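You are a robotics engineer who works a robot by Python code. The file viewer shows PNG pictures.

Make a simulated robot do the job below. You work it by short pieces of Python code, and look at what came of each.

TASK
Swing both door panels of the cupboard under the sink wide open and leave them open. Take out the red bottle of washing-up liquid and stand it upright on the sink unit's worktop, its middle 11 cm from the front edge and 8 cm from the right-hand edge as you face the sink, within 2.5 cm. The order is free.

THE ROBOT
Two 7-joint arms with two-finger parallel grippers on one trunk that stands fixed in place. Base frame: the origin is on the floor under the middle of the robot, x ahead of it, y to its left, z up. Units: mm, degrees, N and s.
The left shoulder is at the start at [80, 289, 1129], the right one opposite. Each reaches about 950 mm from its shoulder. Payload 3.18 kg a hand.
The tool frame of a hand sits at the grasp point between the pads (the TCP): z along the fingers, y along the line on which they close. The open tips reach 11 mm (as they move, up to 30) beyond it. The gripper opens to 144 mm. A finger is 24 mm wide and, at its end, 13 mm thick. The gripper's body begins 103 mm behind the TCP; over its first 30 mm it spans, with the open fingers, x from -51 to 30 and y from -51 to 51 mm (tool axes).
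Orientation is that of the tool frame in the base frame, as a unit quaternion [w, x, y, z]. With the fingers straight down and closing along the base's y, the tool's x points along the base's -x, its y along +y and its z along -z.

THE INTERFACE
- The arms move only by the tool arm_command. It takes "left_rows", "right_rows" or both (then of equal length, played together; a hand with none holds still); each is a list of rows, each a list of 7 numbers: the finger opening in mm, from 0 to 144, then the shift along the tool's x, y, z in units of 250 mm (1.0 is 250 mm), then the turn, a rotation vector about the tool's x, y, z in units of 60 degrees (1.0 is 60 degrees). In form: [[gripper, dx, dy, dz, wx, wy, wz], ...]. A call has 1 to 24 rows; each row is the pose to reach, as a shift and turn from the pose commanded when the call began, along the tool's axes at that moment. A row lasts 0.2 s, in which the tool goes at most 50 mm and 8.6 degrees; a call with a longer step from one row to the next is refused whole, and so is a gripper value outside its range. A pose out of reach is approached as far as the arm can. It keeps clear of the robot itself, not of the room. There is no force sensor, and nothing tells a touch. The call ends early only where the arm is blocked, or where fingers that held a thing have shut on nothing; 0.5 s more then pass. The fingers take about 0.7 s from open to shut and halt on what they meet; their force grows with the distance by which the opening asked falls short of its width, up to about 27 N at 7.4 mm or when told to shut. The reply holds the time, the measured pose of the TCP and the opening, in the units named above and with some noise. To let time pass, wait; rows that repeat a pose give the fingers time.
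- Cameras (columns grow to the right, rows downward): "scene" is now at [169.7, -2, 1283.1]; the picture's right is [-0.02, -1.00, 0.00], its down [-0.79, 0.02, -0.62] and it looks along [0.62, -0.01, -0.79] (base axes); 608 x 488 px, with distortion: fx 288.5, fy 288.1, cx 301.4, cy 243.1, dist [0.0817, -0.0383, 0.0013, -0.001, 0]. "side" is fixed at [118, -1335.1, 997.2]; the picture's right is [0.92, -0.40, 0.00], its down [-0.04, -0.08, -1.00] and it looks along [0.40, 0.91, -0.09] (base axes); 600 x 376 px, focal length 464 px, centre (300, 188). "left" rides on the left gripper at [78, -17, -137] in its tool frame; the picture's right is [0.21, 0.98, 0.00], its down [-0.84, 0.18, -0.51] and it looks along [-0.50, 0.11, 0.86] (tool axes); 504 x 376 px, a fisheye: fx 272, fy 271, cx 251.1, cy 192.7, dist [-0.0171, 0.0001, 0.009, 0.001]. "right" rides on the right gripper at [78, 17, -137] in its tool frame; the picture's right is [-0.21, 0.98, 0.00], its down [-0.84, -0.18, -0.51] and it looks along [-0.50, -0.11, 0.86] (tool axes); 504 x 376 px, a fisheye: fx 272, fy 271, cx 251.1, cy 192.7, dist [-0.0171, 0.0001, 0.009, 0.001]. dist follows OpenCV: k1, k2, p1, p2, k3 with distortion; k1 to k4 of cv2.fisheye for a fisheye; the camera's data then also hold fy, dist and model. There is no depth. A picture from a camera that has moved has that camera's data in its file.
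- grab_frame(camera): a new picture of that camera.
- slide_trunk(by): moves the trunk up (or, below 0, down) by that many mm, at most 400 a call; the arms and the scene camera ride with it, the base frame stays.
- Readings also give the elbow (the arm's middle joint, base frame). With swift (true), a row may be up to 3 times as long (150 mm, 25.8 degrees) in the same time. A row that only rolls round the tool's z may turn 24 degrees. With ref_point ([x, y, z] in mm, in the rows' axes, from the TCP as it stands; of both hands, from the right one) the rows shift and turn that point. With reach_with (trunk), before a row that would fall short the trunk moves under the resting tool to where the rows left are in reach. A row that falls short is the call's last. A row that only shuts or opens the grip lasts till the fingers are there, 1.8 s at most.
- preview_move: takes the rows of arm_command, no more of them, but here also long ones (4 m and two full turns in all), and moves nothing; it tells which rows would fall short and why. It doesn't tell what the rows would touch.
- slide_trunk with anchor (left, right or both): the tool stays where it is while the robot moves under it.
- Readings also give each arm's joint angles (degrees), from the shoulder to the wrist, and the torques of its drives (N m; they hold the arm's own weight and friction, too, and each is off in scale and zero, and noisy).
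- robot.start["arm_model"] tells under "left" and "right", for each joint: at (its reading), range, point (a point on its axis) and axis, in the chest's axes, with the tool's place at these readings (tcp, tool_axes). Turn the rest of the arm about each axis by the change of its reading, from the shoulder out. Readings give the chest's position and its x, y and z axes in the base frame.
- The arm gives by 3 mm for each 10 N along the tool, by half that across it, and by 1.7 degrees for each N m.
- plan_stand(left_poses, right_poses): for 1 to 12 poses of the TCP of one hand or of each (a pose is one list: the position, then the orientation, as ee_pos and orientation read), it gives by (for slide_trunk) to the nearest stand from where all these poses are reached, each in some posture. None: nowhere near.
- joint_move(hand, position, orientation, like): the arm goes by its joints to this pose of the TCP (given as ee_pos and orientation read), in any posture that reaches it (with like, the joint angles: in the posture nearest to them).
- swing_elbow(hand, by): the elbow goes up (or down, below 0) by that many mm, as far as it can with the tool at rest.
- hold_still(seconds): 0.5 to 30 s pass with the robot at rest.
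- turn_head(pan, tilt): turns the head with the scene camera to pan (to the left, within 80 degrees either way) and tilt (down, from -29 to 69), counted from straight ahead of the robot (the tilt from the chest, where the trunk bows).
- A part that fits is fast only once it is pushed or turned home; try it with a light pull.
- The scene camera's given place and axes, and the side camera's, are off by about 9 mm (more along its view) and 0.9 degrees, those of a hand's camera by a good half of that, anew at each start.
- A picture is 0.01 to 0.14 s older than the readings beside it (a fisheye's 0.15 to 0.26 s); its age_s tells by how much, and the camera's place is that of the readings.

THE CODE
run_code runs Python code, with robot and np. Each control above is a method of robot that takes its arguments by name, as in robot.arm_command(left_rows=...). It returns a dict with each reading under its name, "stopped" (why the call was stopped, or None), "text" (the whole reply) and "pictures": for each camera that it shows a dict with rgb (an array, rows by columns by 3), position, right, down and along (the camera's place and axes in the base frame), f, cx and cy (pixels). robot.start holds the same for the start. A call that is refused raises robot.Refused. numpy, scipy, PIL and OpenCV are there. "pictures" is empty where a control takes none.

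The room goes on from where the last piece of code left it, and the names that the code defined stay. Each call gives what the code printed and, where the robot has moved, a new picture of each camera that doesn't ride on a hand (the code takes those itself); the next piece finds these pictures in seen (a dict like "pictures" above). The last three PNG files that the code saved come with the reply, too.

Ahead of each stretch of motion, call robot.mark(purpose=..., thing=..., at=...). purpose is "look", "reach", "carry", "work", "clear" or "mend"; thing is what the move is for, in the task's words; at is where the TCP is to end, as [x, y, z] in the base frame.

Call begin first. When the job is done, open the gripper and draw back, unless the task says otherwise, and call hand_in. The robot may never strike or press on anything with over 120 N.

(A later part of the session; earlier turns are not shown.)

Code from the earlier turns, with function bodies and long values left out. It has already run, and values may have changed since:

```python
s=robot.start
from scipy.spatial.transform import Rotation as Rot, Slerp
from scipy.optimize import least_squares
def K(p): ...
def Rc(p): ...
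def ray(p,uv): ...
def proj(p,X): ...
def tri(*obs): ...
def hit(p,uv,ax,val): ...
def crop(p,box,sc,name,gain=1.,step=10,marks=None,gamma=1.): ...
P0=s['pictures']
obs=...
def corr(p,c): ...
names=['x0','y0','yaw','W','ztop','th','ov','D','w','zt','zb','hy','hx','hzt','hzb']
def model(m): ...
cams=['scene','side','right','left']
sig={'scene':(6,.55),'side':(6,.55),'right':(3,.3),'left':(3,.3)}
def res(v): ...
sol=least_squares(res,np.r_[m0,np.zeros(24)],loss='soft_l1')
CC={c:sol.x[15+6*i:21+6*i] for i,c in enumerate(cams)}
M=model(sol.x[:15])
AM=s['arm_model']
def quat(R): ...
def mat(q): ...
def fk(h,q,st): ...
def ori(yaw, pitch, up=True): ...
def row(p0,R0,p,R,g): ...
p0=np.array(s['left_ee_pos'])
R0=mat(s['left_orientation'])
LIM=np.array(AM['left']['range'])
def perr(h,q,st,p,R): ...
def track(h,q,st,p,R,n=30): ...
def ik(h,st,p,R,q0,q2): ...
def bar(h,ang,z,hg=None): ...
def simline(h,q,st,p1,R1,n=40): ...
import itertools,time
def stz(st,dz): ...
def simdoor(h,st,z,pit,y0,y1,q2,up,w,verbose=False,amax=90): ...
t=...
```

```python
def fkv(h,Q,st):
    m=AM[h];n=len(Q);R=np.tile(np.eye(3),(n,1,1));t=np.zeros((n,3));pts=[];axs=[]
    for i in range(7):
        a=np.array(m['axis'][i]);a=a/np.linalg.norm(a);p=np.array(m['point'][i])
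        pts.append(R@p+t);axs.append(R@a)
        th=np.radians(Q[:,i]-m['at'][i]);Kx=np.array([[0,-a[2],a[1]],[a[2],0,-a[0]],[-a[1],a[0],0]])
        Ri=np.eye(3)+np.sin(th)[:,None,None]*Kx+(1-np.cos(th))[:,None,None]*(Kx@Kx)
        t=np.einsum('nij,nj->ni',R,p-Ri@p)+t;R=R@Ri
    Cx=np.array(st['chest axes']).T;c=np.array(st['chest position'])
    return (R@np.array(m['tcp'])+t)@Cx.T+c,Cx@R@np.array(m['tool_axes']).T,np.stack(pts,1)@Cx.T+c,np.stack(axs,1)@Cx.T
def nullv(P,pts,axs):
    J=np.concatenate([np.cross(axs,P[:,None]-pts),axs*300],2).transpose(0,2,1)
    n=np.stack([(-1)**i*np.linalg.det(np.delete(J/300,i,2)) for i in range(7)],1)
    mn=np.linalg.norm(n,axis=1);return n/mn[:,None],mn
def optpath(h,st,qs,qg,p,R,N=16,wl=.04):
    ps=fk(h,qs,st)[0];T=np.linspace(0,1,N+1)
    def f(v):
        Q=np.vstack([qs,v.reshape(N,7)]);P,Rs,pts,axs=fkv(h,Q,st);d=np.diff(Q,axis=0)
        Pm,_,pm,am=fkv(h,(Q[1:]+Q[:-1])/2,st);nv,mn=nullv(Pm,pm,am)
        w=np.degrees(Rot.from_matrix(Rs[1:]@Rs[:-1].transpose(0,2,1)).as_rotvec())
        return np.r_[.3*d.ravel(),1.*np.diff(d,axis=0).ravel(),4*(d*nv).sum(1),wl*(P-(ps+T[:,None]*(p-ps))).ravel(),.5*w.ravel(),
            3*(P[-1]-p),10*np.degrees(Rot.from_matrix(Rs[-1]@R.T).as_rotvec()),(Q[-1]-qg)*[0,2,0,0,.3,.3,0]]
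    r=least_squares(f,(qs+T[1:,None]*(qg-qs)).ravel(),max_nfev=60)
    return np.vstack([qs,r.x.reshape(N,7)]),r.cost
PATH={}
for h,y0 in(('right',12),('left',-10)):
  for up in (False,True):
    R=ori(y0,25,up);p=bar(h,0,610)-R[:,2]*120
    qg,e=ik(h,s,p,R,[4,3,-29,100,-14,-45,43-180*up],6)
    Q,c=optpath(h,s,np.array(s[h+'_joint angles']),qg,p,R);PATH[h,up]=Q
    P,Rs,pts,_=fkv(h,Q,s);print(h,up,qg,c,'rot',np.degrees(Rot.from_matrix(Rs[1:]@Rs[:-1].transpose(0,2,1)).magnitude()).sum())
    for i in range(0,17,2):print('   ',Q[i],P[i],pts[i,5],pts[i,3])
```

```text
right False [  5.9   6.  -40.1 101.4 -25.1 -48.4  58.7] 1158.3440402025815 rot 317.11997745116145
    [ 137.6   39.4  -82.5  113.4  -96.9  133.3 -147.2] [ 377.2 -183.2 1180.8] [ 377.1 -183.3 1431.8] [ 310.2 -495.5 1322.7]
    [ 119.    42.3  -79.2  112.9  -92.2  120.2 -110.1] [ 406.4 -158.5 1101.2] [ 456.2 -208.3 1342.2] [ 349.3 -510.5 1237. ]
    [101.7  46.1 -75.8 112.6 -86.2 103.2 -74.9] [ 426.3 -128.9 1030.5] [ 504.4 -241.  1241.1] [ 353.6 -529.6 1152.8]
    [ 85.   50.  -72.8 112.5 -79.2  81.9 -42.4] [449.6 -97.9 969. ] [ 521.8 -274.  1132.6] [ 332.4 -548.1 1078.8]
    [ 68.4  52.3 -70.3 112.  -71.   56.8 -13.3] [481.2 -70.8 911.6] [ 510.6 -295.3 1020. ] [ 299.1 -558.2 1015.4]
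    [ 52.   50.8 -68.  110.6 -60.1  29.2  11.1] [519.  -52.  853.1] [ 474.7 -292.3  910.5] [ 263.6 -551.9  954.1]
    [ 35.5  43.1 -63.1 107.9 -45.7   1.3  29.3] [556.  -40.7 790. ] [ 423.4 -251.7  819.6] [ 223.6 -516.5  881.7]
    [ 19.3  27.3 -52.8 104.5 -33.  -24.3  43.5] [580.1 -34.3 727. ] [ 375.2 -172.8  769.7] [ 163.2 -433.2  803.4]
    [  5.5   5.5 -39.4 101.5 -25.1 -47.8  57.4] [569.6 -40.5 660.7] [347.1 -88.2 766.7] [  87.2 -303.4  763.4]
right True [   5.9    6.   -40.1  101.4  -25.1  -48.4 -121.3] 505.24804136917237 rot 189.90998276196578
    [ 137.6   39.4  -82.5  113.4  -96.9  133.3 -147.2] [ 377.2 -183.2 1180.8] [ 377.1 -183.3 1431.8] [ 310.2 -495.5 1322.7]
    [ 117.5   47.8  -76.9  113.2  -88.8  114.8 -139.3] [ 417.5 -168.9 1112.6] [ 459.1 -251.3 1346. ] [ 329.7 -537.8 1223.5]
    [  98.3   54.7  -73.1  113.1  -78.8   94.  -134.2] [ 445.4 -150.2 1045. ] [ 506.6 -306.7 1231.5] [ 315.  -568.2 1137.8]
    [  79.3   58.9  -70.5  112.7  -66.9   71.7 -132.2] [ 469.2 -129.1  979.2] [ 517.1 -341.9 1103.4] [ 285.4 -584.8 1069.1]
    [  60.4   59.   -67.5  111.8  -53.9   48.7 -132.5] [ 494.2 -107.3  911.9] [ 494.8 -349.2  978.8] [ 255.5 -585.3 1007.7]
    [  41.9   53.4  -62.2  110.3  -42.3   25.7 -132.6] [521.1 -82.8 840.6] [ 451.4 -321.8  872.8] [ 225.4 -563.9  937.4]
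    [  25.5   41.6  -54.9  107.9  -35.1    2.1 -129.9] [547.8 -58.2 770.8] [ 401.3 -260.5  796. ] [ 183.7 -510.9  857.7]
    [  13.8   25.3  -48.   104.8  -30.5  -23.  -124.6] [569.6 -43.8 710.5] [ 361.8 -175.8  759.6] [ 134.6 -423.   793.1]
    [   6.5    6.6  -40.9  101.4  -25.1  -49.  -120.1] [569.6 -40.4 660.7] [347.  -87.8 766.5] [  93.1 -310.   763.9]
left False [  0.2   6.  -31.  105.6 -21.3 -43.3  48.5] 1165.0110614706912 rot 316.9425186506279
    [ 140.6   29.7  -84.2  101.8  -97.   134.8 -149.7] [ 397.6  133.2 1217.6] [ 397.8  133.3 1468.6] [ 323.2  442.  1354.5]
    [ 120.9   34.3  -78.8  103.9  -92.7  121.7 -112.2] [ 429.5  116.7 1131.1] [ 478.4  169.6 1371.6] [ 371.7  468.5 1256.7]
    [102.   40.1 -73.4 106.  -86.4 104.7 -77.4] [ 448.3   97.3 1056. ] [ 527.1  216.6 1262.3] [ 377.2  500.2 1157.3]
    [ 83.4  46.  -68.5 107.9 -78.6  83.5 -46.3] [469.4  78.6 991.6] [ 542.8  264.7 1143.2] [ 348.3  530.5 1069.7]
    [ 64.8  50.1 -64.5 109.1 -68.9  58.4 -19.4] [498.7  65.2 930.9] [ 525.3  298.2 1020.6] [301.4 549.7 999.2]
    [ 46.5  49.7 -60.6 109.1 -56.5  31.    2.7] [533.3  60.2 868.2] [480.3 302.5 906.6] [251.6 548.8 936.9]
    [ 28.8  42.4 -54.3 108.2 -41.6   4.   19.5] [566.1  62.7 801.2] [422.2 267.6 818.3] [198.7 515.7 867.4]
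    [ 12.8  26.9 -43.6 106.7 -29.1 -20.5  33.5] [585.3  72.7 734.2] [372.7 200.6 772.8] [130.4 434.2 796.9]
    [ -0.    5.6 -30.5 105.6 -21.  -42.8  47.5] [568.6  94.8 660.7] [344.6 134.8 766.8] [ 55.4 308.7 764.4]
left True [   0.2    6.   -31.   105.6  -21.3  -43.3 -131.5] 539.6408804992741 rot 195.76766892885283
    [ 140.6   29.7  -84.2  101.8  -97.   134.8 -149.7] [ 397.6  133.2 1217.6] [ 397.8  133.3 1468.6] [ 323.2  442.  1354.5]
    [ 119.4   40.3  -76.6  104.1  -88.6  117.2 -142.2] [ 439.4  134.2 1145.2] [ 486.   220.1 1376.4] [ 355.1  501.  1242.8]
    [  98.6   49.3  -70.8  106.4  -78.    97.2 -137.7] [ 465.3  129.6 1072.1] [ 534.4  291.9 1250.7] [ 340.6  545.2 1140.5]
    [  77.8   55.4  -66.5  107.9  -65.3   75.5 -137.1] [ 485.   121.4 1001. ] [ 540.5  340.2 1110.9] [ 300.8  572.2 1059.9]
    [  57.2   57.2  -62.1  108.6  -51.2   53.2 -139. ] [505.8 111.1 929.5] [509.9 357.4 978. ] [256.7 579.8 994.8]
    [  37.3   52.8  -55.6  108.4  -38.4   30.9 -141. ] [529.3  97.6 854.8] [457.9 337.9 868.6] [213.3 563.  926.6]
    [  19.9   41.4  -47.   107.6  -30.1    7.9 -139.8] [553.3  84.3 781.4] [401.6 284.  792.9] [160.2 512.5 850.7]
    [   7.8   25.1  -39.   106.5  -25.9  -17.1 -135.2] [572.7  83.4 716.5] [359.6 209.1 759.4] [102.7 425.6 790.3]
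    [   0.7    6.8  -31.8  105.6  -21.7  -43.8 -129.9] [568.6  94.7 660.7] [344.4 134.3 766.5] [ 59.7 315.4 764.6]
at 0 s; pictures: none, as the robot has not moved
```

```python
from scipy.interpolate import CubicSpline
from scipy.spatial.transform import RotationSpline
ST=s;CMD={h:(np.array(s[h+'_ee_pos']),mat(s[h+'_orientation'])) for h in('left','right')};LOG=[]
def resample(P,Rs,G,n=None,vmax=42,wmax=7.5,ease=.6):
    P=np.array(P,float);Rs=Rot.from_matrix(np.array(Rs))
    d=np.maximum(np.linalg.norm(np.diff(P,axis=0),axis=1)/vmax,np.degrees((Rs[1:]*Rs[:-1].inv()).magnitude())/wmax)
    u=np.r_[0,np.cumsum(np.maximum(d,1e-3))]
    cs=CubicSpline(u,P,bc_type='natural');rs=RotationSpline(u,Rs) if len(u)>2 else Slerp(u,Rs)
    uu=np.linspace(0,u[-1],400);Pd=cs(uu);Rd=rs(uu)
    d=np.maximum(np.linalg.norm(np.diff(Pd,axis=0),axis=1)/vmax,np.degrees((Rd[1:]*Rd[:-1].inv()).magnitude())/wmax)
    L=np.r_[0,np.cumsum(d)]
    if n is None:n=max(2,int(np.ceil(L[-1]+2*ease*1.3)))
    w=np.ones(n);w[0]-=ease;w[-1]-=ease
    if n>4:w[1]-=ease*.3;w[-2]-=ease*.3
    t=np.clip(np.interp(np.cumsum(w)/w.sum()*L[-1],L,uu),0,u[-1])
    return [(cs(x),rs(x).as_matrix(),float(np.interp(x,u,G))) for x in t]
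def torows(h,poses): return [row(*CMD[h],p,R,g) for p,R,g in poses]
def stepmax(h,poses):
    P=np.array([CMD[h][0]]+[p for p,_,_ in poses]);Rs=Rot.from_matrix(np.array([CMD[h][1]]+[R for _,R,_ in poses]))
    return len(poses),round(np.linalg.norm(np.diff(P,axis=0),axis=1).max(),1),round(np.degrees((Rs[1:]*Rs[:-1].inv()).magnitude()).max(),2)
def simposes(h,poses,q=None,st=None,every=3):
    st=st or ST;q=np.array(st[h+'_joint angles']) if q is None else q
    for i,(p,R,g) in enumerate(poses):
        q,e=simline(h,q,st,p,R,3)[-1]
        if every and (i%every==every-1 or i==len(poses)-1):
            f=fk(h,q,st)[2];print('  ',i+1,q,round(e,1),'tcp',np.array(p),'wr',f[5],'el',f[3])
    return q
def pv(h,poses): return robot.preview_move(**{h+'_rows':torows(h,poses)})['text']
def go(h,poses,**kw):
    global ST
    r=robot.arm_command(**{h+'_rows':torows(h,poses)},**kw);LOG.append((h,ST,poses,r));ST=r
    if r['stopped'] or np.linalg.norm(np.array(r[h+'_ee_pos'])-poses[-1][0])>15: CMD[h]=(np.array(r[h+'_ee_pos']),mat(r[h+'_orientation']))
    else: CMD[h]=(np.array(poses[-1][0]),poses[-1][1])
    print('stopped',r['stopped']);print(r['text'])
    print('err',np.array(r[h+'_ee_pos'])-poses[-1][0],np.degrees(Rot.from_matrix(mat(r[h+'_orientation'])@poses[-1][1].T).as_rotvec()))
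    return r
h='right';P,Rs,_,_=fkv(h,PATH[h,True],s);P[0],Rs[0]=CMD[h];Rs[-1]=ori(12,25);P[-1]=bar(h,0,610)-Rs[-1][:,2]*120
poses=resample(P,Rs,np.linspace(144,60,17),n=24,vmax=48,wmax=8.3,ease=.3)
print(stepmax(h,poses),pv(h,poses));q=simposes(h,poses)
for y1 in(15,45):
    print(y1)
    arc=[(bar(h,a,610)-ori(12+(y1-12)*a/90,25)[:,2]*10,ori(12+(y1-12)*a/90,25),0) for a in np.linspace(0,90,19)]
    simposes(h,arc,q)
```

```text
(24, np.float64(29.5), np.float64(8.18)) every row is in reach
   3 [ 118.    47.6  -76.9  113.2  -89.2  115.5 -139.6] 0.0 tcp [ 416.5 -169.4 1114.7] wr [ 457.1 -249.3 1349.2] el [ 330.  -536.6 1225.9]
   6 [  96.6   55.1  -72.6  113.   -78.1   92.6 -133.9] 0.0 tcp [ 447.3 -148.6 1040.1] wr [ 508.6 -310.1 1222.1] el [ 313.3 -569.8 1131.2]
   9 [  75.4   59.2  -69.6  112.5  -64.8   67.6 -132.1] 0.0 tcp [ 473.7 -125.1  966.9] wr [ 515.2 -345.6 1079.4] el [ 279.5 -586.1 1056.6]
   12 [  54.5   57.9  -66.   111.4  -50.4   41.8 -132.6] 0.0 tcp [ 502.3 -100.2  890.7] wr [ 483.3 -344.7  944.3] el [ 246.6 -581.4  987.3]
   15 [  35.2   49.5  -59.5  109.5  -39.1   16.8 -131.9] 0.0 tcp [531.5 -72.9 813.1] wr [ 432.2 -301.9  839.3] el [ 211.  -547.7  906.7]
   18 [  20.7   36.1  -52.3  106.9  -33.5   -6.8 -127.9] 0.0 tcp [556.8 -51.4 747.4] wr [ 384.7 -231.5  777.5] el [ 165.7 -482.6  831. ]
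   21 [  11.7   20.7  -46.4  103.8  -29.5  -29.7 -123. ] 0.0 tcp [573.1 -42.3 697.2] wr [ 355.8 -152.4  757.5] el [ 123.5 -396.   782. ]
   24 [   6.7    6.9  -41.2  101.4  -25.   -49.3 -119.7] 0.0 tcp [569.6 -40.4 660.7] wr [347.1 -87.7 766.8] el [  94.3 -311.2  764. ]
15
   3 [  11.     4.3  -40.5   88.3  -31.9  -40.8 -115.1] 0.0 tcp [601.2 -32.9 614.2] wr [379.  -81.5 720.3] el [ 121.8 -295.2  765.4]
   6 [  -2.5   12.1  -40.3  102.8  -36.4  -41.  -113. ] 0.0 tcp [509.2 -73.5 614.2] wr [ 287.4 -124.   720.3] el [  37.  -344.8  770. ]
   9 [ -15.8   21.6  -36.6  113.   -44.3  -36.2 -107. ] 0.0 tcp [ 430.7 -136.5  614.2] wr [ 209.3 -189.   720.3] el [ -36.8 -404.7  802.5]
   12 [-29.8  30.1 -26.7 118.1 -58.2 -26.6 -94.7] 0.0 tcp [ 371.2 -217.8  614.2] wr [ 150.3 -272.2  720.3] el [ -95.6 -458.4  857.1]
   15 [-42.4  35.  -11.5 117.5 -90.3 -15.2 -62.2] 0.0 tcp [ 334.8 -311.6  614.2] wr [ 114.4 -368.   720.3] el [-133.2 -492.1  913.1]
   18 [ -47.3   54.2  -10.6  111.3 -103.3  -29.8  -24.8] 0.0 tcp [ 323.8 -411.8  614.2] wr [ 104.  -470.   720.4] el [ -81.8 -580.   979.7]
   19 [ -48.4   59.   -10.   108.1 -105.2  -33.9  -15.7] 0.0 tcp [ 326.  -445.3  614.2] wr [ 106.3 -504.2  720.4] el [ -63.2 -597.4  996.8]
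45
   3 [  12.3    7.3  -42.2   89.1  -27.8  -38.9 -117.5] 0.0 tcp [601.4 -33.4 614.2] wr [382.3 -94.8 720.3] el [ 129.7 -313.5  767.2]
   6 [   1.2   19.6  -43.5  104.1  -28.   -35.9 -118. ] 0.0 tcp [509.5 -74.7 614.2] wr [ 297.4 -156.9  720.3] el [  60.6 -390.3  778.1]
   9 [ -10.7   32.8  -39.4  113.5  -34.5  -26.  -114.8] 0.0 tcp [ 431.4 -138.5  614.2] wr [ 228.1 -240.6  720.3] el [   0.7 -468.7  820.8]
   12 [ -27.4   40.3  -23.2  116.3  -48.    -5.7 -111.1] 0.0 tcp [ 372.3 -220.4  614.2] wr [ 179.8 -341.6  720.3] el [ -62.6 -514.2  879.4]
   15 [ -40.2   40.2   -1.9  111.4  -51.7   21.7 -120.5] 0.0 tcp [ 336.4 -314.9  614.2] wr [ 156.3 -454.   720.3] el [-107.2 -522.2  919.7]
   18 [ -41.8   45.3    8.7   98.9  -49.4   44.5 -131.2] 0.0 tcp [ 326.  -415.6  614.2] wr [ 160.1 -571.3  720.3] el [ -93.3 -550.3  942.2]
   19 [ -40.2   47.9    9.9   93.1  -49.1   51.8 -134.4] 0.0 tcp [ 328.4 -449.4  614.2] wr [ 167.5 -610.3  720.3] el [ -78.8 -561.8  945.8]
at 0 s; pictures: scene, side
```

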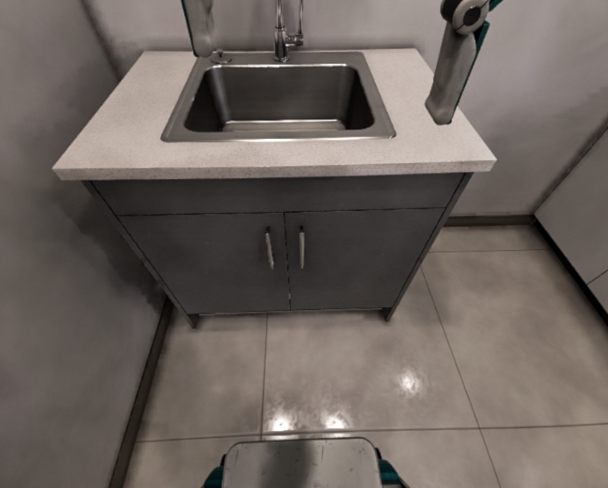

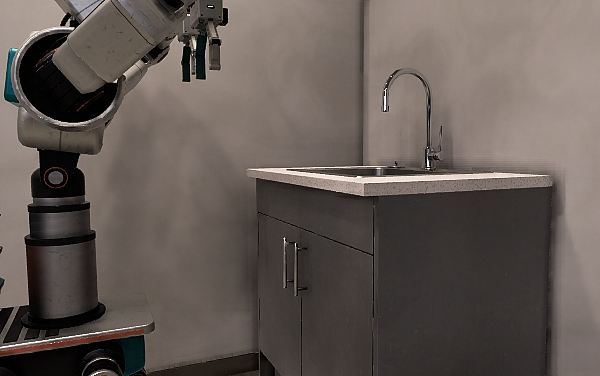

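```python
robot.mark(purpose='reach',thing='handle of the right door panel',at=[667,-20,614])
r=go('right',poses)
pr1=robot.grab_frame(camera='right')['pictures']['right']
pc=corr(pr1,CC['right'])
crop(pr1,(0,0,504,376),2,'a.png',1.5,step=20,marks=proj(pc,[M[k] for k in('HRt','HRb','HLt','HLb','DTm')]))
```

```text
stopped None
clock: 5.8
left_ee_pos: [396.1, 133.8, 1216.7]
left_orientation: [0.0, -0.001, 1.0, -0.001]
left_gripper_width: 143.9
left_joint angles: [140.6, 29.7, -84.2, 101.8, -97.0, 134.7, -149.7]
left_joint torques: [14.78, -0.62, 8.88, -6.28, 0.09, 0.1, -0.02]
left_elbow: [322.7, 442.1, 1354.6]
right_ee_pos: [569.0, -41.7, 661.0]
right_orientation: [-0.056, 0.838, 0.089, 0.536]
right_gripper_width: 58.8
right_joint angles: [6.9, 7.0, -41.4, 101.4, -25.0, -49.4, -119.4]
right_joint torques: [13.45, -5.81, 1.97, 14.33, -0.4, 0.72, 0.3]
right_elbow: [94.2, -312.1, 763.7]
right joints allow a turn about the tool's z of: [50.0, -160.0]
trunk travel left (down, up): [-211.0, 158.0]
chest position: [60.7, 0.3, 1131.2]
chest axes: [[0.9899, 0.0, -0.142], [0.0, 1.0, 0.0], [0.142, 0.0, 0.9899]]
head pan, tilt: [-1.3, 51.9]
err [-0.6 -1.3  0.3] [-0.  -0.2  0.1]
at 6 s; pictures: scene, side, a.png
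```

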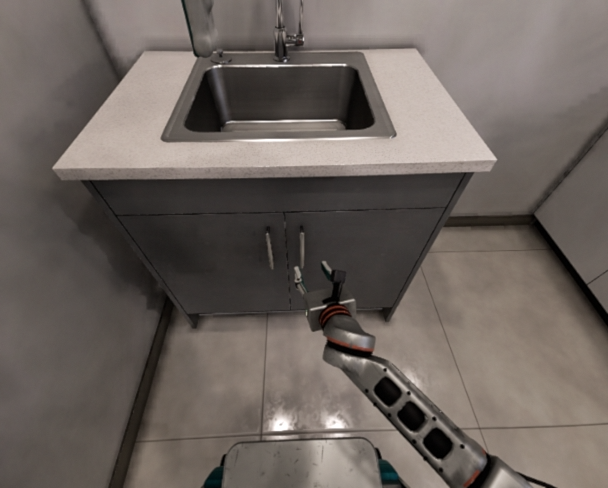

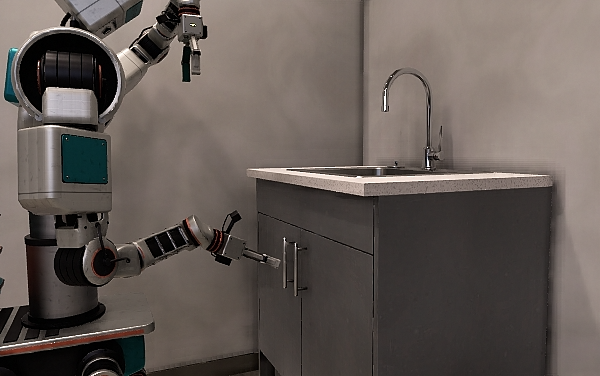

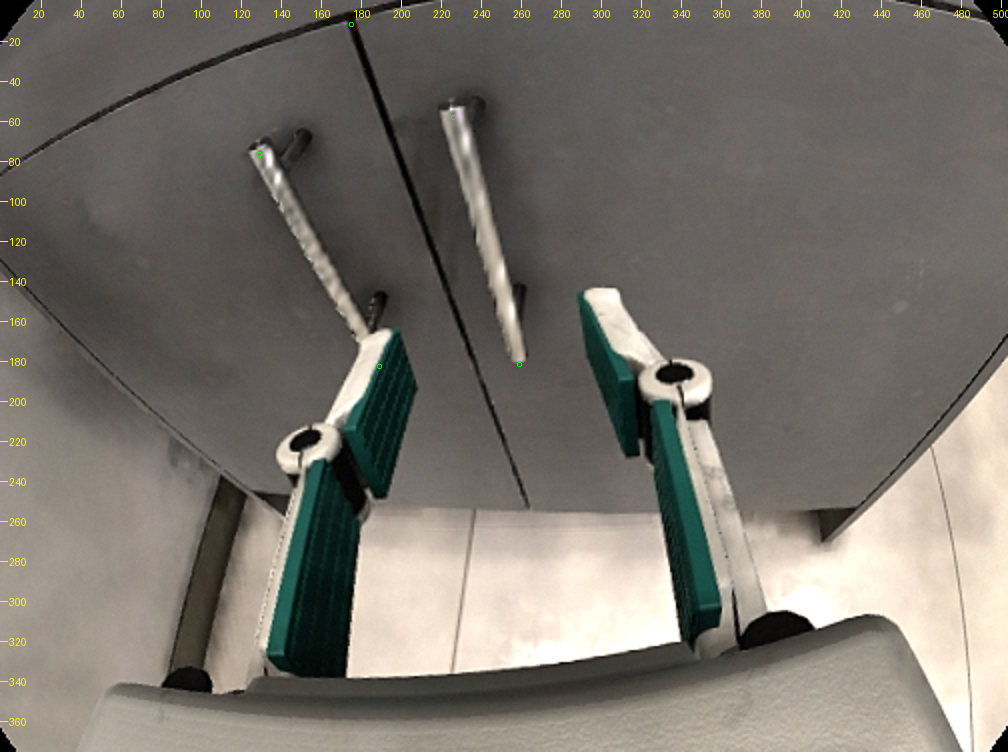

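```python
VIEWS=[(c,P0[c],{k:o[c] for k,o in obs.items() if c in o}) for c in cams]
VIEWS.append(('right',pr1,dict(HRt=(226.5,52.5),HRb=(258.5,179),HLt=(129,73.5),DTm=(175,9),DBm=(263,253),DBr=(427,253),Fr=(412,270))))
def res(v):
    M=model(v[:15]);r=[]
    for c,pic,o in VIEWS:
        i=cams.index(c);p=corr(pic,v[15+6*i:21+6*i])
        for k,uv in o.items(): r+=list((proj(p,M[k])-uv)/.6)
    for i,c in enumerate(cams):
        cc=v[15+6*i:21+6*i];r+=list(cc[:3]/sig[c][0])+list(cc[3:]/sig[c][1])
    return np.array(r)
def refit():
    global sol,CC,M
    sol=least_squares(res,sol.x,loss='soft_l1');sd=np.sqrt(np.diag(np.linalg.inv(sol.jac.T@sol.jac)))
    print([(n,round(float(a),1),round(float(b),1)) for n,a,b in zip(names,sol.x,sd)])
    CC={c:sol.x[15+6*i:21+6*i] for i,c in enumerate(cams)};M=model(sol.x[:15])
    print({c:np.round(v,2).tolist() for c,v in CC.items()},np.sqrt(np.mean(sol.fun**2)),np.abs(sol.fun).max());print(M)
refit()
pc=corr(pr1,CC['right'])
print('wall foot',[hit(pc,uv,2,0) for uv in[(122,250),(102,338)]])
crop(seen['side'],(100,190,330,310),5,'a.png',1.5)
crop(seen['scene'],(270,220,430,400),5,'b.png',1.5)
```

```text
[('x0', 719.6, 1.3), ('y0', 30.1, 0.9), ('yaw', 0.2, 0.1), ('W', 453.3, 1.3), ('ztop', 909.6, 1.8), ('th', 30.1, 0.9), ('ov', 40.4, 1.1), ('D', 579.7, 3.3), ('w', 431.0, 1.1), ('zt', 732.1, 1.6), ('zb', 147.8, 2.7), ('hy', 47.3, 0.4), ('hx', 41.3, 0.8), ('hzt', 694.7, 1.8), ('hzb', 524.7, 2.1)]
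{'scene': [0.24, 0.01, 0.42, 0.58, 0.21, 0.41], 'side': [0.78, 8.71, -7.3, 0.17, 0.12, 0.4], 'right': [1.02, 1.53, 0.08, 0.04, 0.85, -0.2], 'left': [-0.04, 2.38, 0.97, 0.06, 0.72, 0.05]} 0.8248945205920121 3.9337539273106854
{'FRt': array([ 680.5, -423.4,  909.6]), 'FRb': array([ 680.5, -423.4,  879.5]), 'FLt': array([677.9, 483.3, 909.6]), 'FLb': array([677.9, 483.3, 879.5]), 'BRt': array([1300.6, -421.6,  909.6]), 'BLt': array([1298. ,  485. ,  909.6]), 'DTm': array([719.6,  30.1, 732.1]), 'DTr': array([ 720.8, -401. ,  732.1]), 'DTl': array([718.4, 461.1, 732.1]), 'DBm': array([719.6,  30.1, 147.8]), 'DBl': array([718.4, 461.1, 147.8]), 'DBr': array([ 720.8, -401. ,  147.8]), 'Fr': array([ 720.9, -411. ,    0. ]), 'Fl': array([718.4, 471.1,   0. ]), 'HRt': array([678.5, -17.3, 694.7]), 'HRb': array([678.5, -17.3, 524.7]), 'HLt': array([678.2,  77.2, 694.7]), 'HLb': array([678.2,  77.2, 524.7])}
wall foot [array([746.1, 589.6,   0. ]), array([402.9, 578.4,   0. ])]
at 6 s; pictures: a.png, b.png
```

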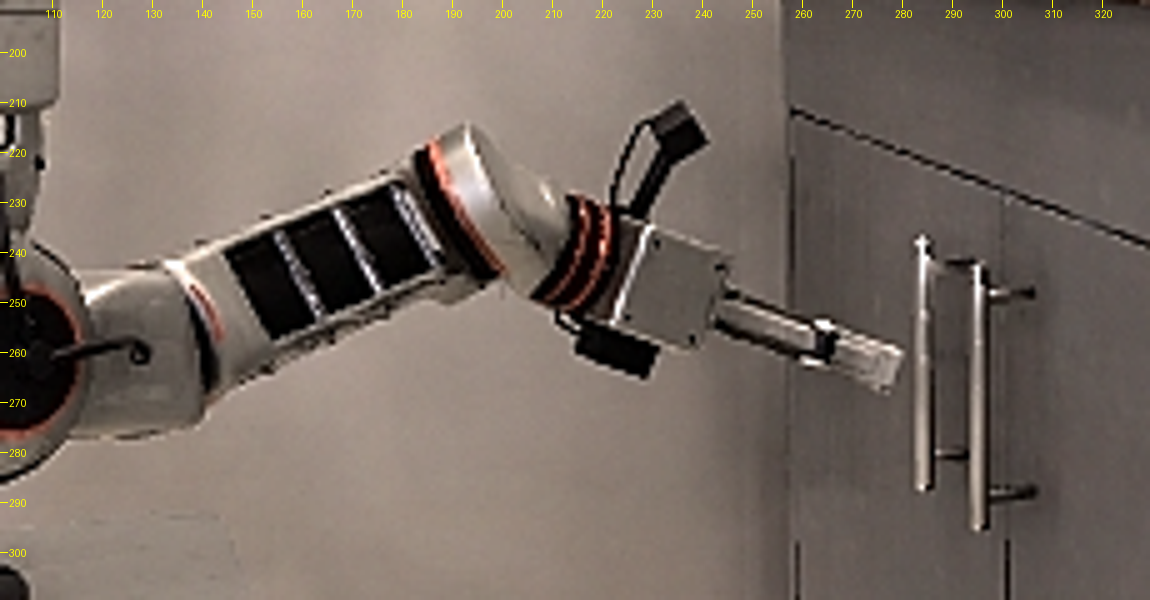

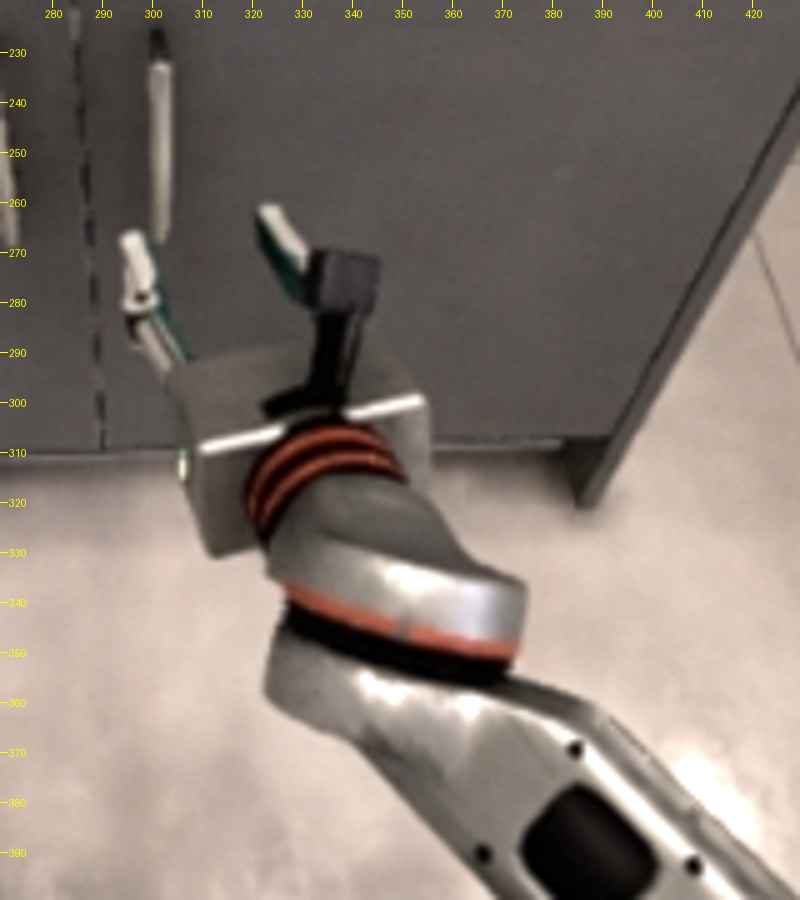

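```python
HG={'left':np.array([724.,459.]),'right':np.array([726.,-399.])}
HB={'left':np.array([679.,77.2]),'right':np.array([679.,-17.3])}
h='right';R=ori(12,25);pg=bar(h,0,610)-R[:,2]*8
poses=resample([CMD[h][0],pg],[CMD[h][1],R],[60,45],vmax=30)+[(pg,R,0)]
robot.mark(purpose='reach',thing='handle of the right door panel',at=pg.tolist())
r=go(h,poses)
pr2=robot.grab_frame(camera='right')['pictures']['right'];crop(pr2,(0,0,504,376),2,'a.png',1.5,step=20)
def arcR(a0,a1):
    A=np.linspace(a0,a1,15);Rs=[ori(12+20*a/90,25) for a in A]
    return [bar('right',a,610)-R[:,2]*8 for a,R in zip(A,Rs)],Rs,[0]*15
if not r['stopped'] and 6<r['right_gripper_width']<17:
    poses=resample(*arcR(0,55),vmax=26,ease=.7);print(stepmax(h,poses))
    robot.mark(purpose='work',thing='right door panel',at=poses[-1][0].tolist())
    r=go(h,poses)
    pr3=robot.grab_frame(camera='right')['pictures']['right'];crop(pr3,(0,0,504,376),2,'b.png',1.5,step=20)
```

```text
stopped None
clock: 8.1
left_ee_pos: [396.1, 133.9, 1216.7]
left_orientation: [0.0, -0.001, 1.0, -0.001]
left_gripper_width: 143.9
left_joint angles: [140.6, 29.7, -84.2, 101.7, -97.0, 134.7, -149.7]
left_joint torques: [14.88, -0.83, 8.97, -6.25, 0.09, 0.09, 0.0]
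left_elbow: [322.7, 442.1, 1354.6]
right_ee_pos: [671.6, -18.6, 612.7]
right_orientation: [-0.055, 0.84, 0.087, 0.533]
right_gripper_width: 11.1
right_joint angles: [21.7, 0.3, -40.5, 74.7, -30.7, -38.0, -113.6]
right_joint torques: [21.65, -7.33, 4.57, 13.67, -0.79, 0.02, 0.31]
right_elbow: [189.7, -270.0, 779.9]
right joints allow a turn about the tool's z of: [20.0, -150.0]
trunk travel left (down, up): [-211.0, 158.0]
chest position: [60.7, 0.4, 1131.2]
chest axes: [[0.9899, 0.0, -0.142], [0.0, 1.0, -0.0001], [0.142, 0.0001, 0.9899]]
head pan, tilt: [-1.3, 51.9]
err [-0.3  0.2 -0.7] [-0.1  0.2 -0.2]
(17, np.float64(24.3), np.float64(0.81))
stopped None
clock: 12.0
left_ee_pos: [396.3, 134.1, 1218.1]
left_orientation: [0.0, -0.001, 1.0, -0.001]
left_gripper_width: 143.9
left_joint angles: [140.5, 29.7, -84.2, 101.8, -97.0, 134.7, -149.6]
left_joint torques: [14.69, -1.6, 9.0, -6.0, 0.01, 0.11, 0.01]
left_elbow: [322.7, 442.1, 1354.6]
right_ee_pos: [373.8, -217.6, 613.4]
right_orientation: [-0.119, 0.825, 0.181, 0.522]
right_gripper_width: 11.5
right_joint angles: [-27.7, 36.8, -25.2, 117.2, -52.0, -14.7, -103.2]
right_joint torques: [9.2, 7.78, 14.51, 12.95, -0.67, -3.14, 0.4]
right_elbow: [-73.8, -498.9, 870.3]
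right joints allow a turn about the tool's z of: [360.0, -110.0]
trunk travel left (down, up): [-211.0, 158.0]
chest position: [59.7, 0.1, 1132.6]
chest axes: [[0.9901, -0.0001, -0.1402], [0.0, 1.0, -0.0004], [0.1402, 0.0004, 0.9901]]
head pan, tilt: [-1.3, 51.9]
err [-6.   3.9  0. ] [0.3 0.4 0.8]
at 12 s; pictures: scene, side, a.png, b.png
```

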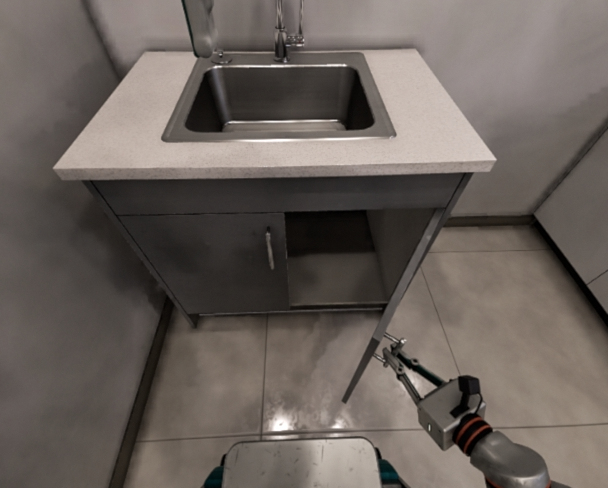

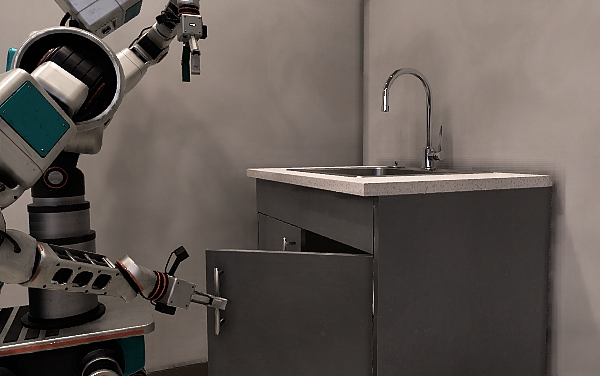

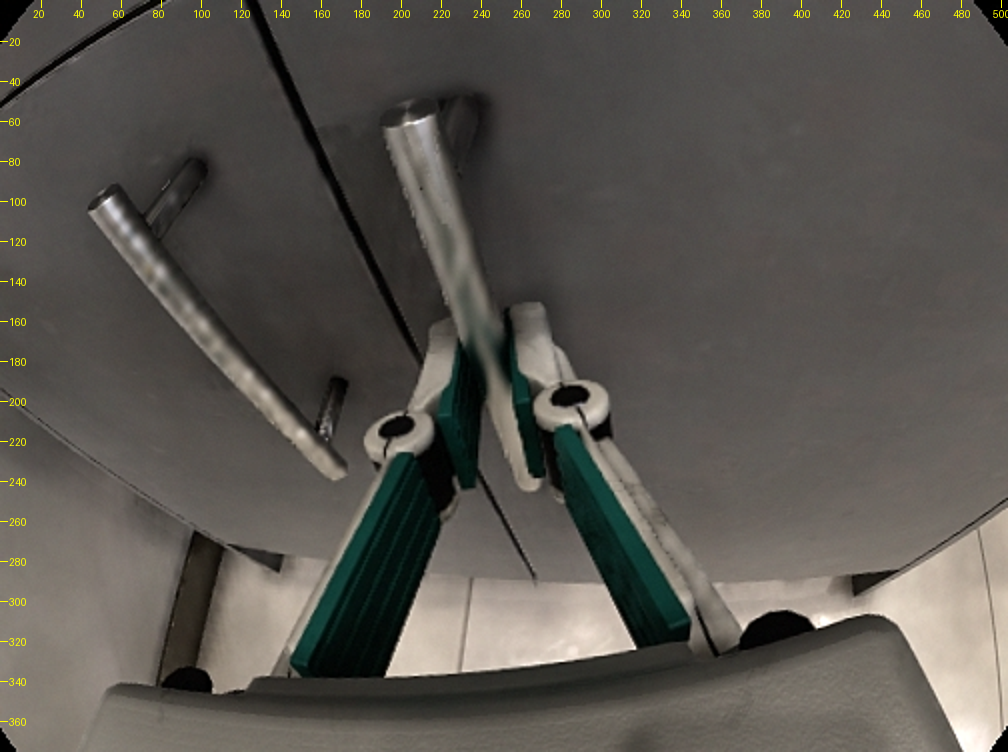

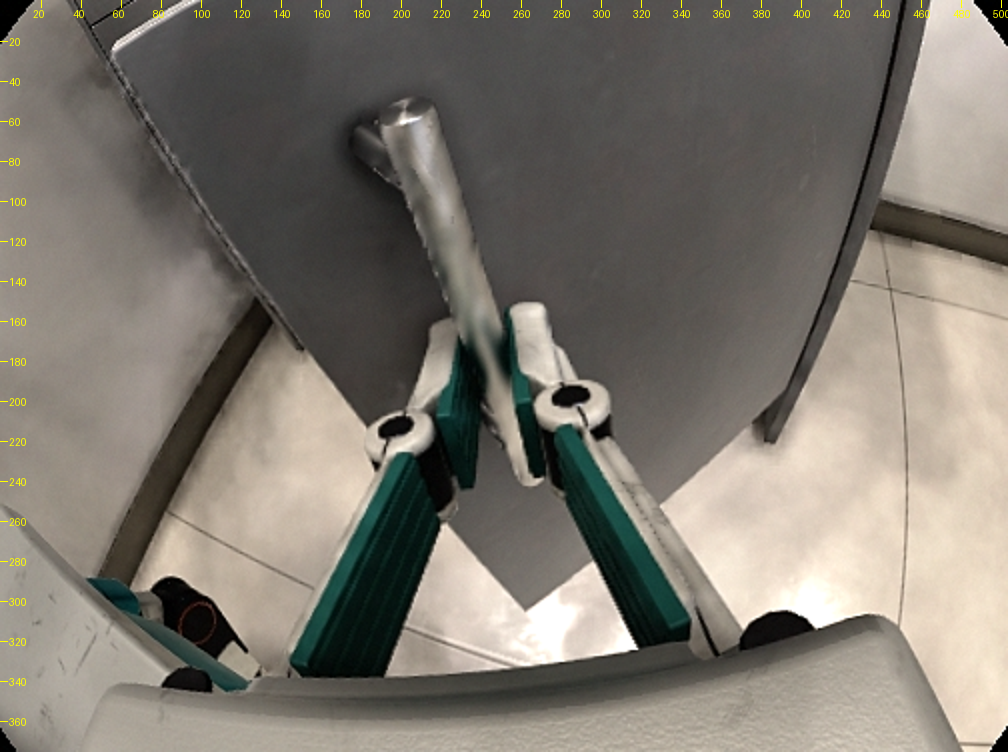

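```python
S55=dict(seen)
b55=np.array(r['right_ee_pos'])+mat(r['right_orientation'])[:,2]*8;print(b55)
pc3=corr(pr3,CC['right']);pc2=corr(pr2,CC['right'])
print('bar top',hit(pc2,(204.5,55),2,694.7),hit(pc3,(203,55),2,694.7))
print('post root',hit(pc2,(232,57),2,674),hit(pc3,(184,68),2,674))
print('top corner',hit(pc3,(57,25),2,731),'bottom',hit(pc3,(262,304),2,148),hit(pc3,(376,211),2,148),hit(pc3,(330,251),2,148))
crop(seen['scene'],(320,180,480,420),5,'a.png',2.)
crop(seen['side'],(340,225,400,285),12,'b.png',2.)
crop(P0['side'],(340,225,400,285),12,'c.png',2.)
```

```text
[ 380.3 -214.5  610. ]
bar top [680.9 -16.7 694.7] [ 382.9 -212.3  694.7]
post root [716.4 -17.4 674. ] [ 406.8 -180.2  674. ]
top corner [ 369.6 -150.7  731. ] bottom [ 368.9 -156.1  148. ] [ 657.2 -363.8  148. ] [ 527.9 -269.4  148. ]
at 12 s; pictures: a.png, b.png, c.png
```

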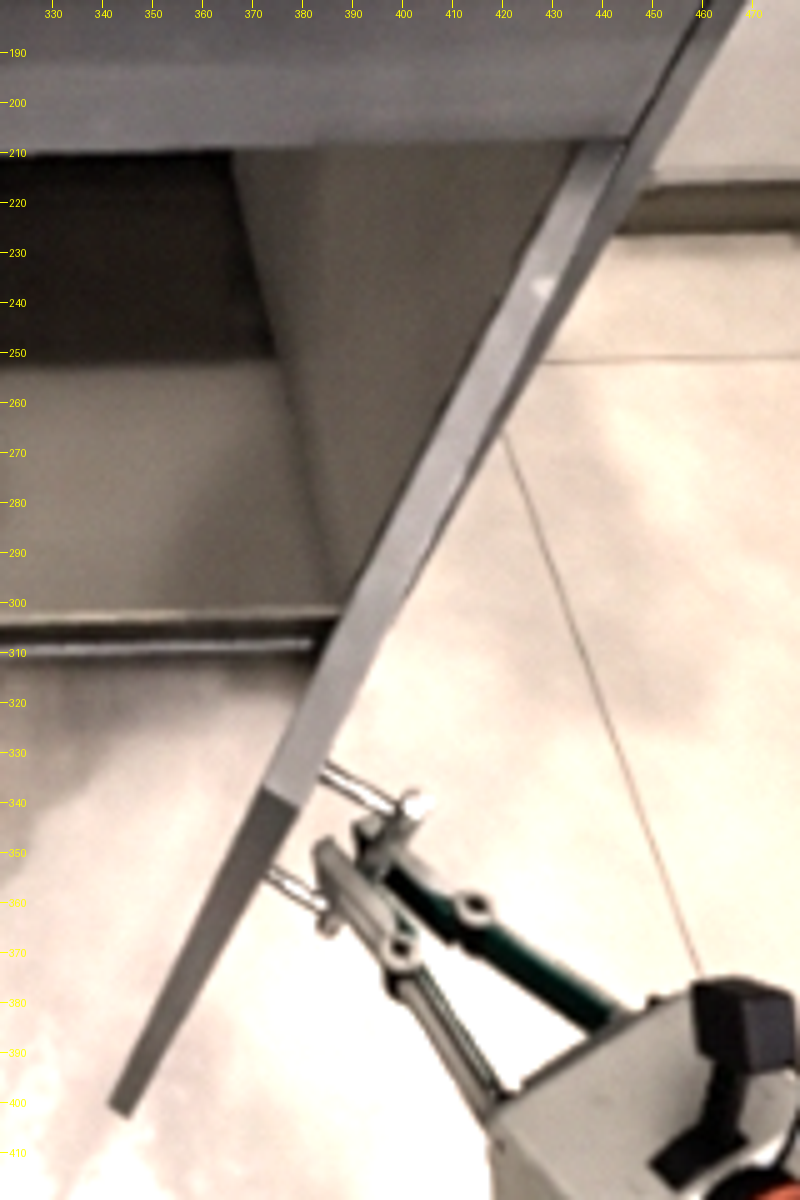

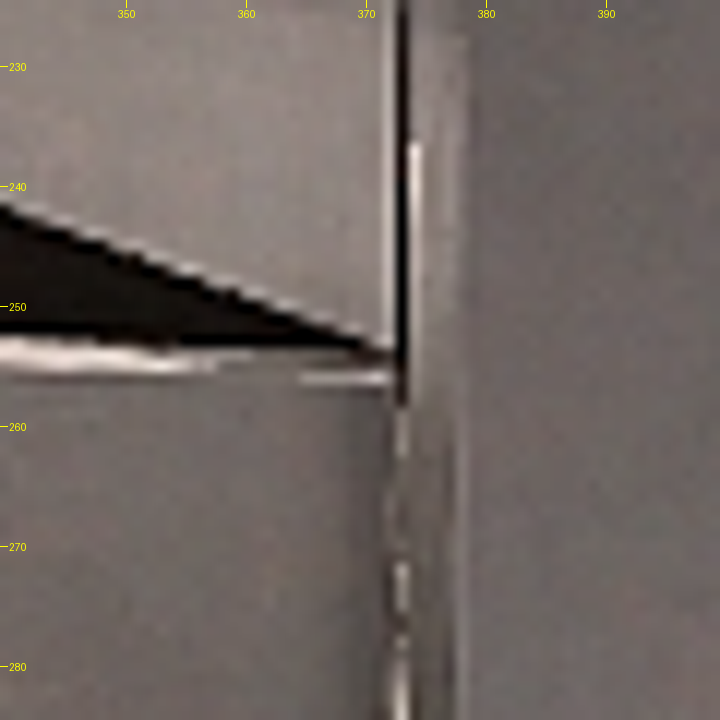

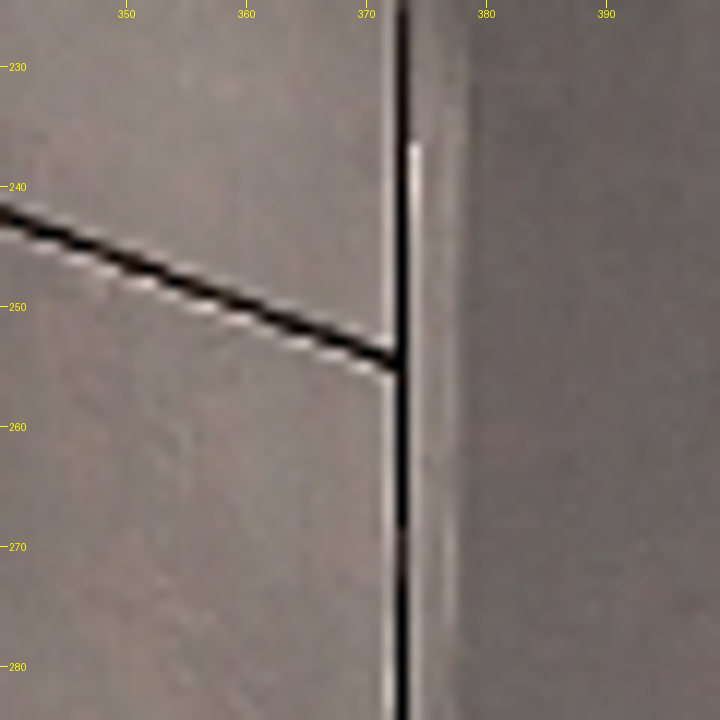

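```python
HG={'left':np.array([716.,459.]),'right':np.array([717.,-399.])}
print(bar('right',55,610))
P_,R_,G_=arcR(58,89)
poses=resample([CMD[h][0]]+P_,[CMD[h][1]]+R_,[0]+G_,vmax=24,ease=.7);print(stepmax(h,poses),pv(h,poses));simposes(h,poses)
robot.mark(purpose='work',thing='right door panel',at=poses[-1][0].tolist())
r=go(h,poses)
pr4=robot.grab_frame(camera='right')['pictures']['right'];crop(pr4,(0,0,504,376),2,'b.png',1.5,step=20)
```

```text
[ 382.5 -211.2  610. ]
(12, np.float64(22.1), np.float64(0.73)) every row is in reach
   3 [ -36.4   33.1  -12.5  116.5  -62.    -0.7 -102.7] 0.0 tcp [ 354.7 -258.7  613.4] wr [ 150.  -358.   719.5] el [-114.9 -481.4  888.1]
   6 [ -42.4   29.7    2.3  113.4  -62.7   18.3 -111.2] 0.0 tcp [ 335.5 -322.2  613.4] wr [ 134.8 -429.2  719.5] el [-144.2 -469.7  905. ]
   9 [ -43.7   31.5   11.3  107.3  -59.4   31.9 -118.1] 0.0 tcp [ 327.4 -388.   613.4] wr [ 130.9 -502.6  719.5] el [-142.9 -483.7  915.7]
   12 [ -42.8   34.3   15.4  101.5  -57.6   40.3 -121.9] 0.0 tcp [ 328.5 -434.2  613.4] wr [ 135.2 -554.   719.5] el [-131.1 -500.4  919.7]
stopped None
clock: 15.0
left_ee_pos: [397.6, 133.1, 1218.6]
left_orientation: [0.0, -0.001, 1.0, -0.001]
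left_gripper_width: 143.9
left_joint angles: [140.5, 29.7, -84.2, 101.8, -97.0, 134.7, -149.6]
left_joint torques: [14.81, -1.73, 8.91, -6.22, 0.09, 0.13, 0.01]
left_elbow: [322.7, 442.1, 1354.6]
right_ee_pos: [327.2, -432.7, 614.0]
right_orientation: [-0.148, 0.81, 0.233, 0.517]
right_gripper_width: 11.5
right_joint angles: [-43.0, 34.4, 15.5, 101.7, -57.4, 40.4, -122.1]
right_joint torques: [-2.09, 10.06, 9.65, 9.51, 1.25, 0.56, 0.29]
right_elbow: [-132.2, -498.9, 917.1]
right joints allow a turn about the tool's z of: [360.0, -50.0]
trunk travel left (down, up): [-211.0, 158.0]
chest position: [60.2, 0.9, 1132.0]
chest axes: [[0.99, 0.0, -0.1413], [0.0, 1.0, 0.0], [0.1413, 0.0, 0.99]]
head pan, tilt: [-1.3, 51.9]
err [-1.3  1.5  0.6] [-0.  -0.1  0.3]
at 15 s; pictures: scene, side, b.png
```

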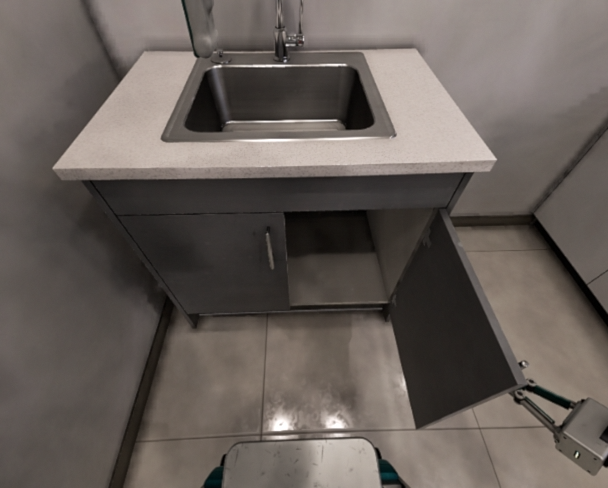

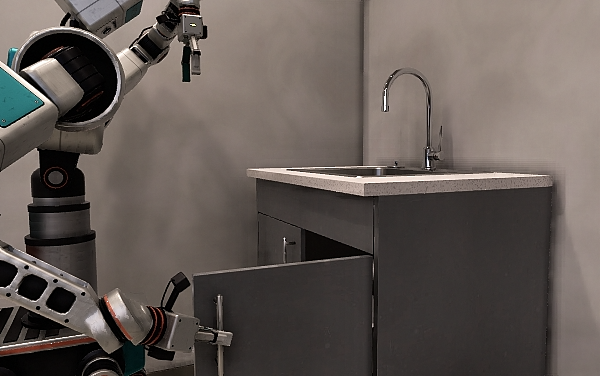

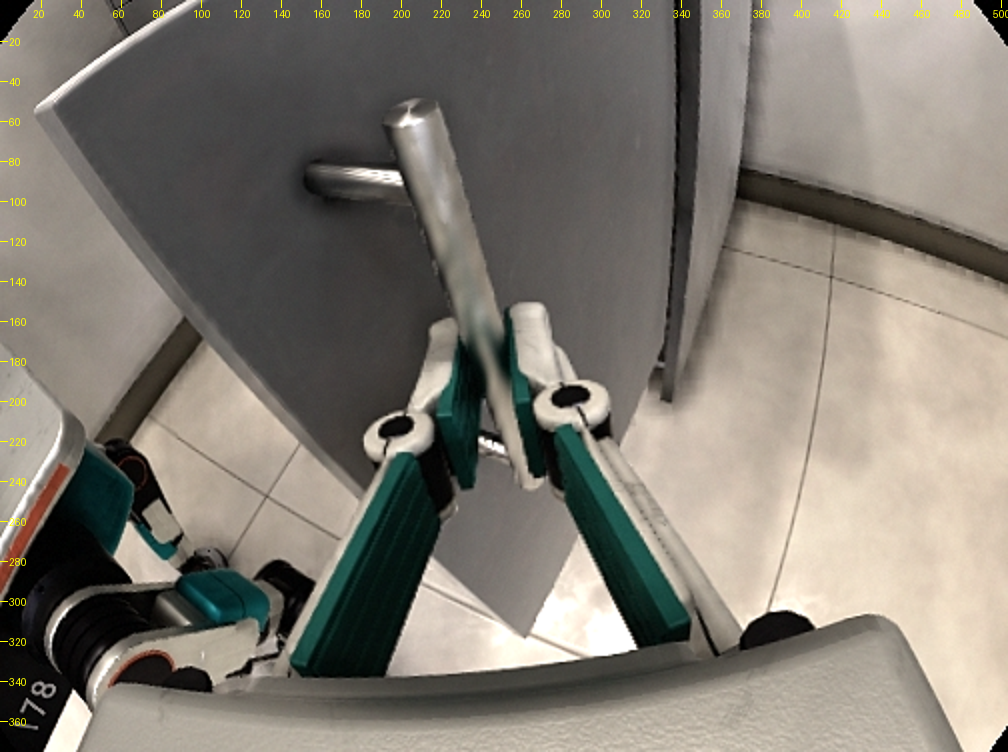

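```python
crop(seen['scene'],(270,190,470,330),5,'a.png',1.6,gamma=.7)
sc=corr(seen['scene'],CC['scene'])
print('door tip',hit(sc,(527.5,383.5),2,731),hit(sc,(445,208),2,731))
for hh in('right','left'):
  for y in(100,250):
    for z in(330,400,500):
        out=[]
        for x in(720,760,800,850,900):
            sy=-289 if hh=='right' else 289
            yaw=np.degrees(np.arctan2(y-sy,x-150));pit=np.degrees(np.arctan2(900-z,np.hypot(x-150,y-sy)))
            out.append(robot.plan_stand(**{hh+'_poses':[[x,y,z]+quat(ori(yaw,pit))]})['by'])
        print(hh,y,z,out)
```

```text
door tip [ 291.1 -392.6  731. ] [ 718.8 -400.4  731. ]
right 100 330 [-200.0, -200.0, None, None, None]
right 100 400 [-200.0, -200.0, -200.0, -200.0, None]
right 100 500 [-200.0, -200.0, -200.0, -200.0, -200.0]
right 250 330 [None, None, None, None, None]
right 250 400 [-200.0, None, None, None, None]
right 250 500 [-200.0, -200.0, -200.0, None, None]
left 100 330 [-200.0, -200.0, -200.0, -200.0, None]
left 100 400 [-200.0, -200.0, -200.0, -200.0, -200.0]
left 100 500 [-100.0, -200.0, -200.0, -200.0, -200.0]
left 250 330 [-200.0, -200.0, -200.0, -200.0, -200.0]
left 250 400 [-200.0, -200.0, -200.0, -200.0, -200.0]
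left 250 500 [-100.0, -100.0, -200.0, -200.0, -200.0]
at 15 s; pictures: scene, side, a.png
```

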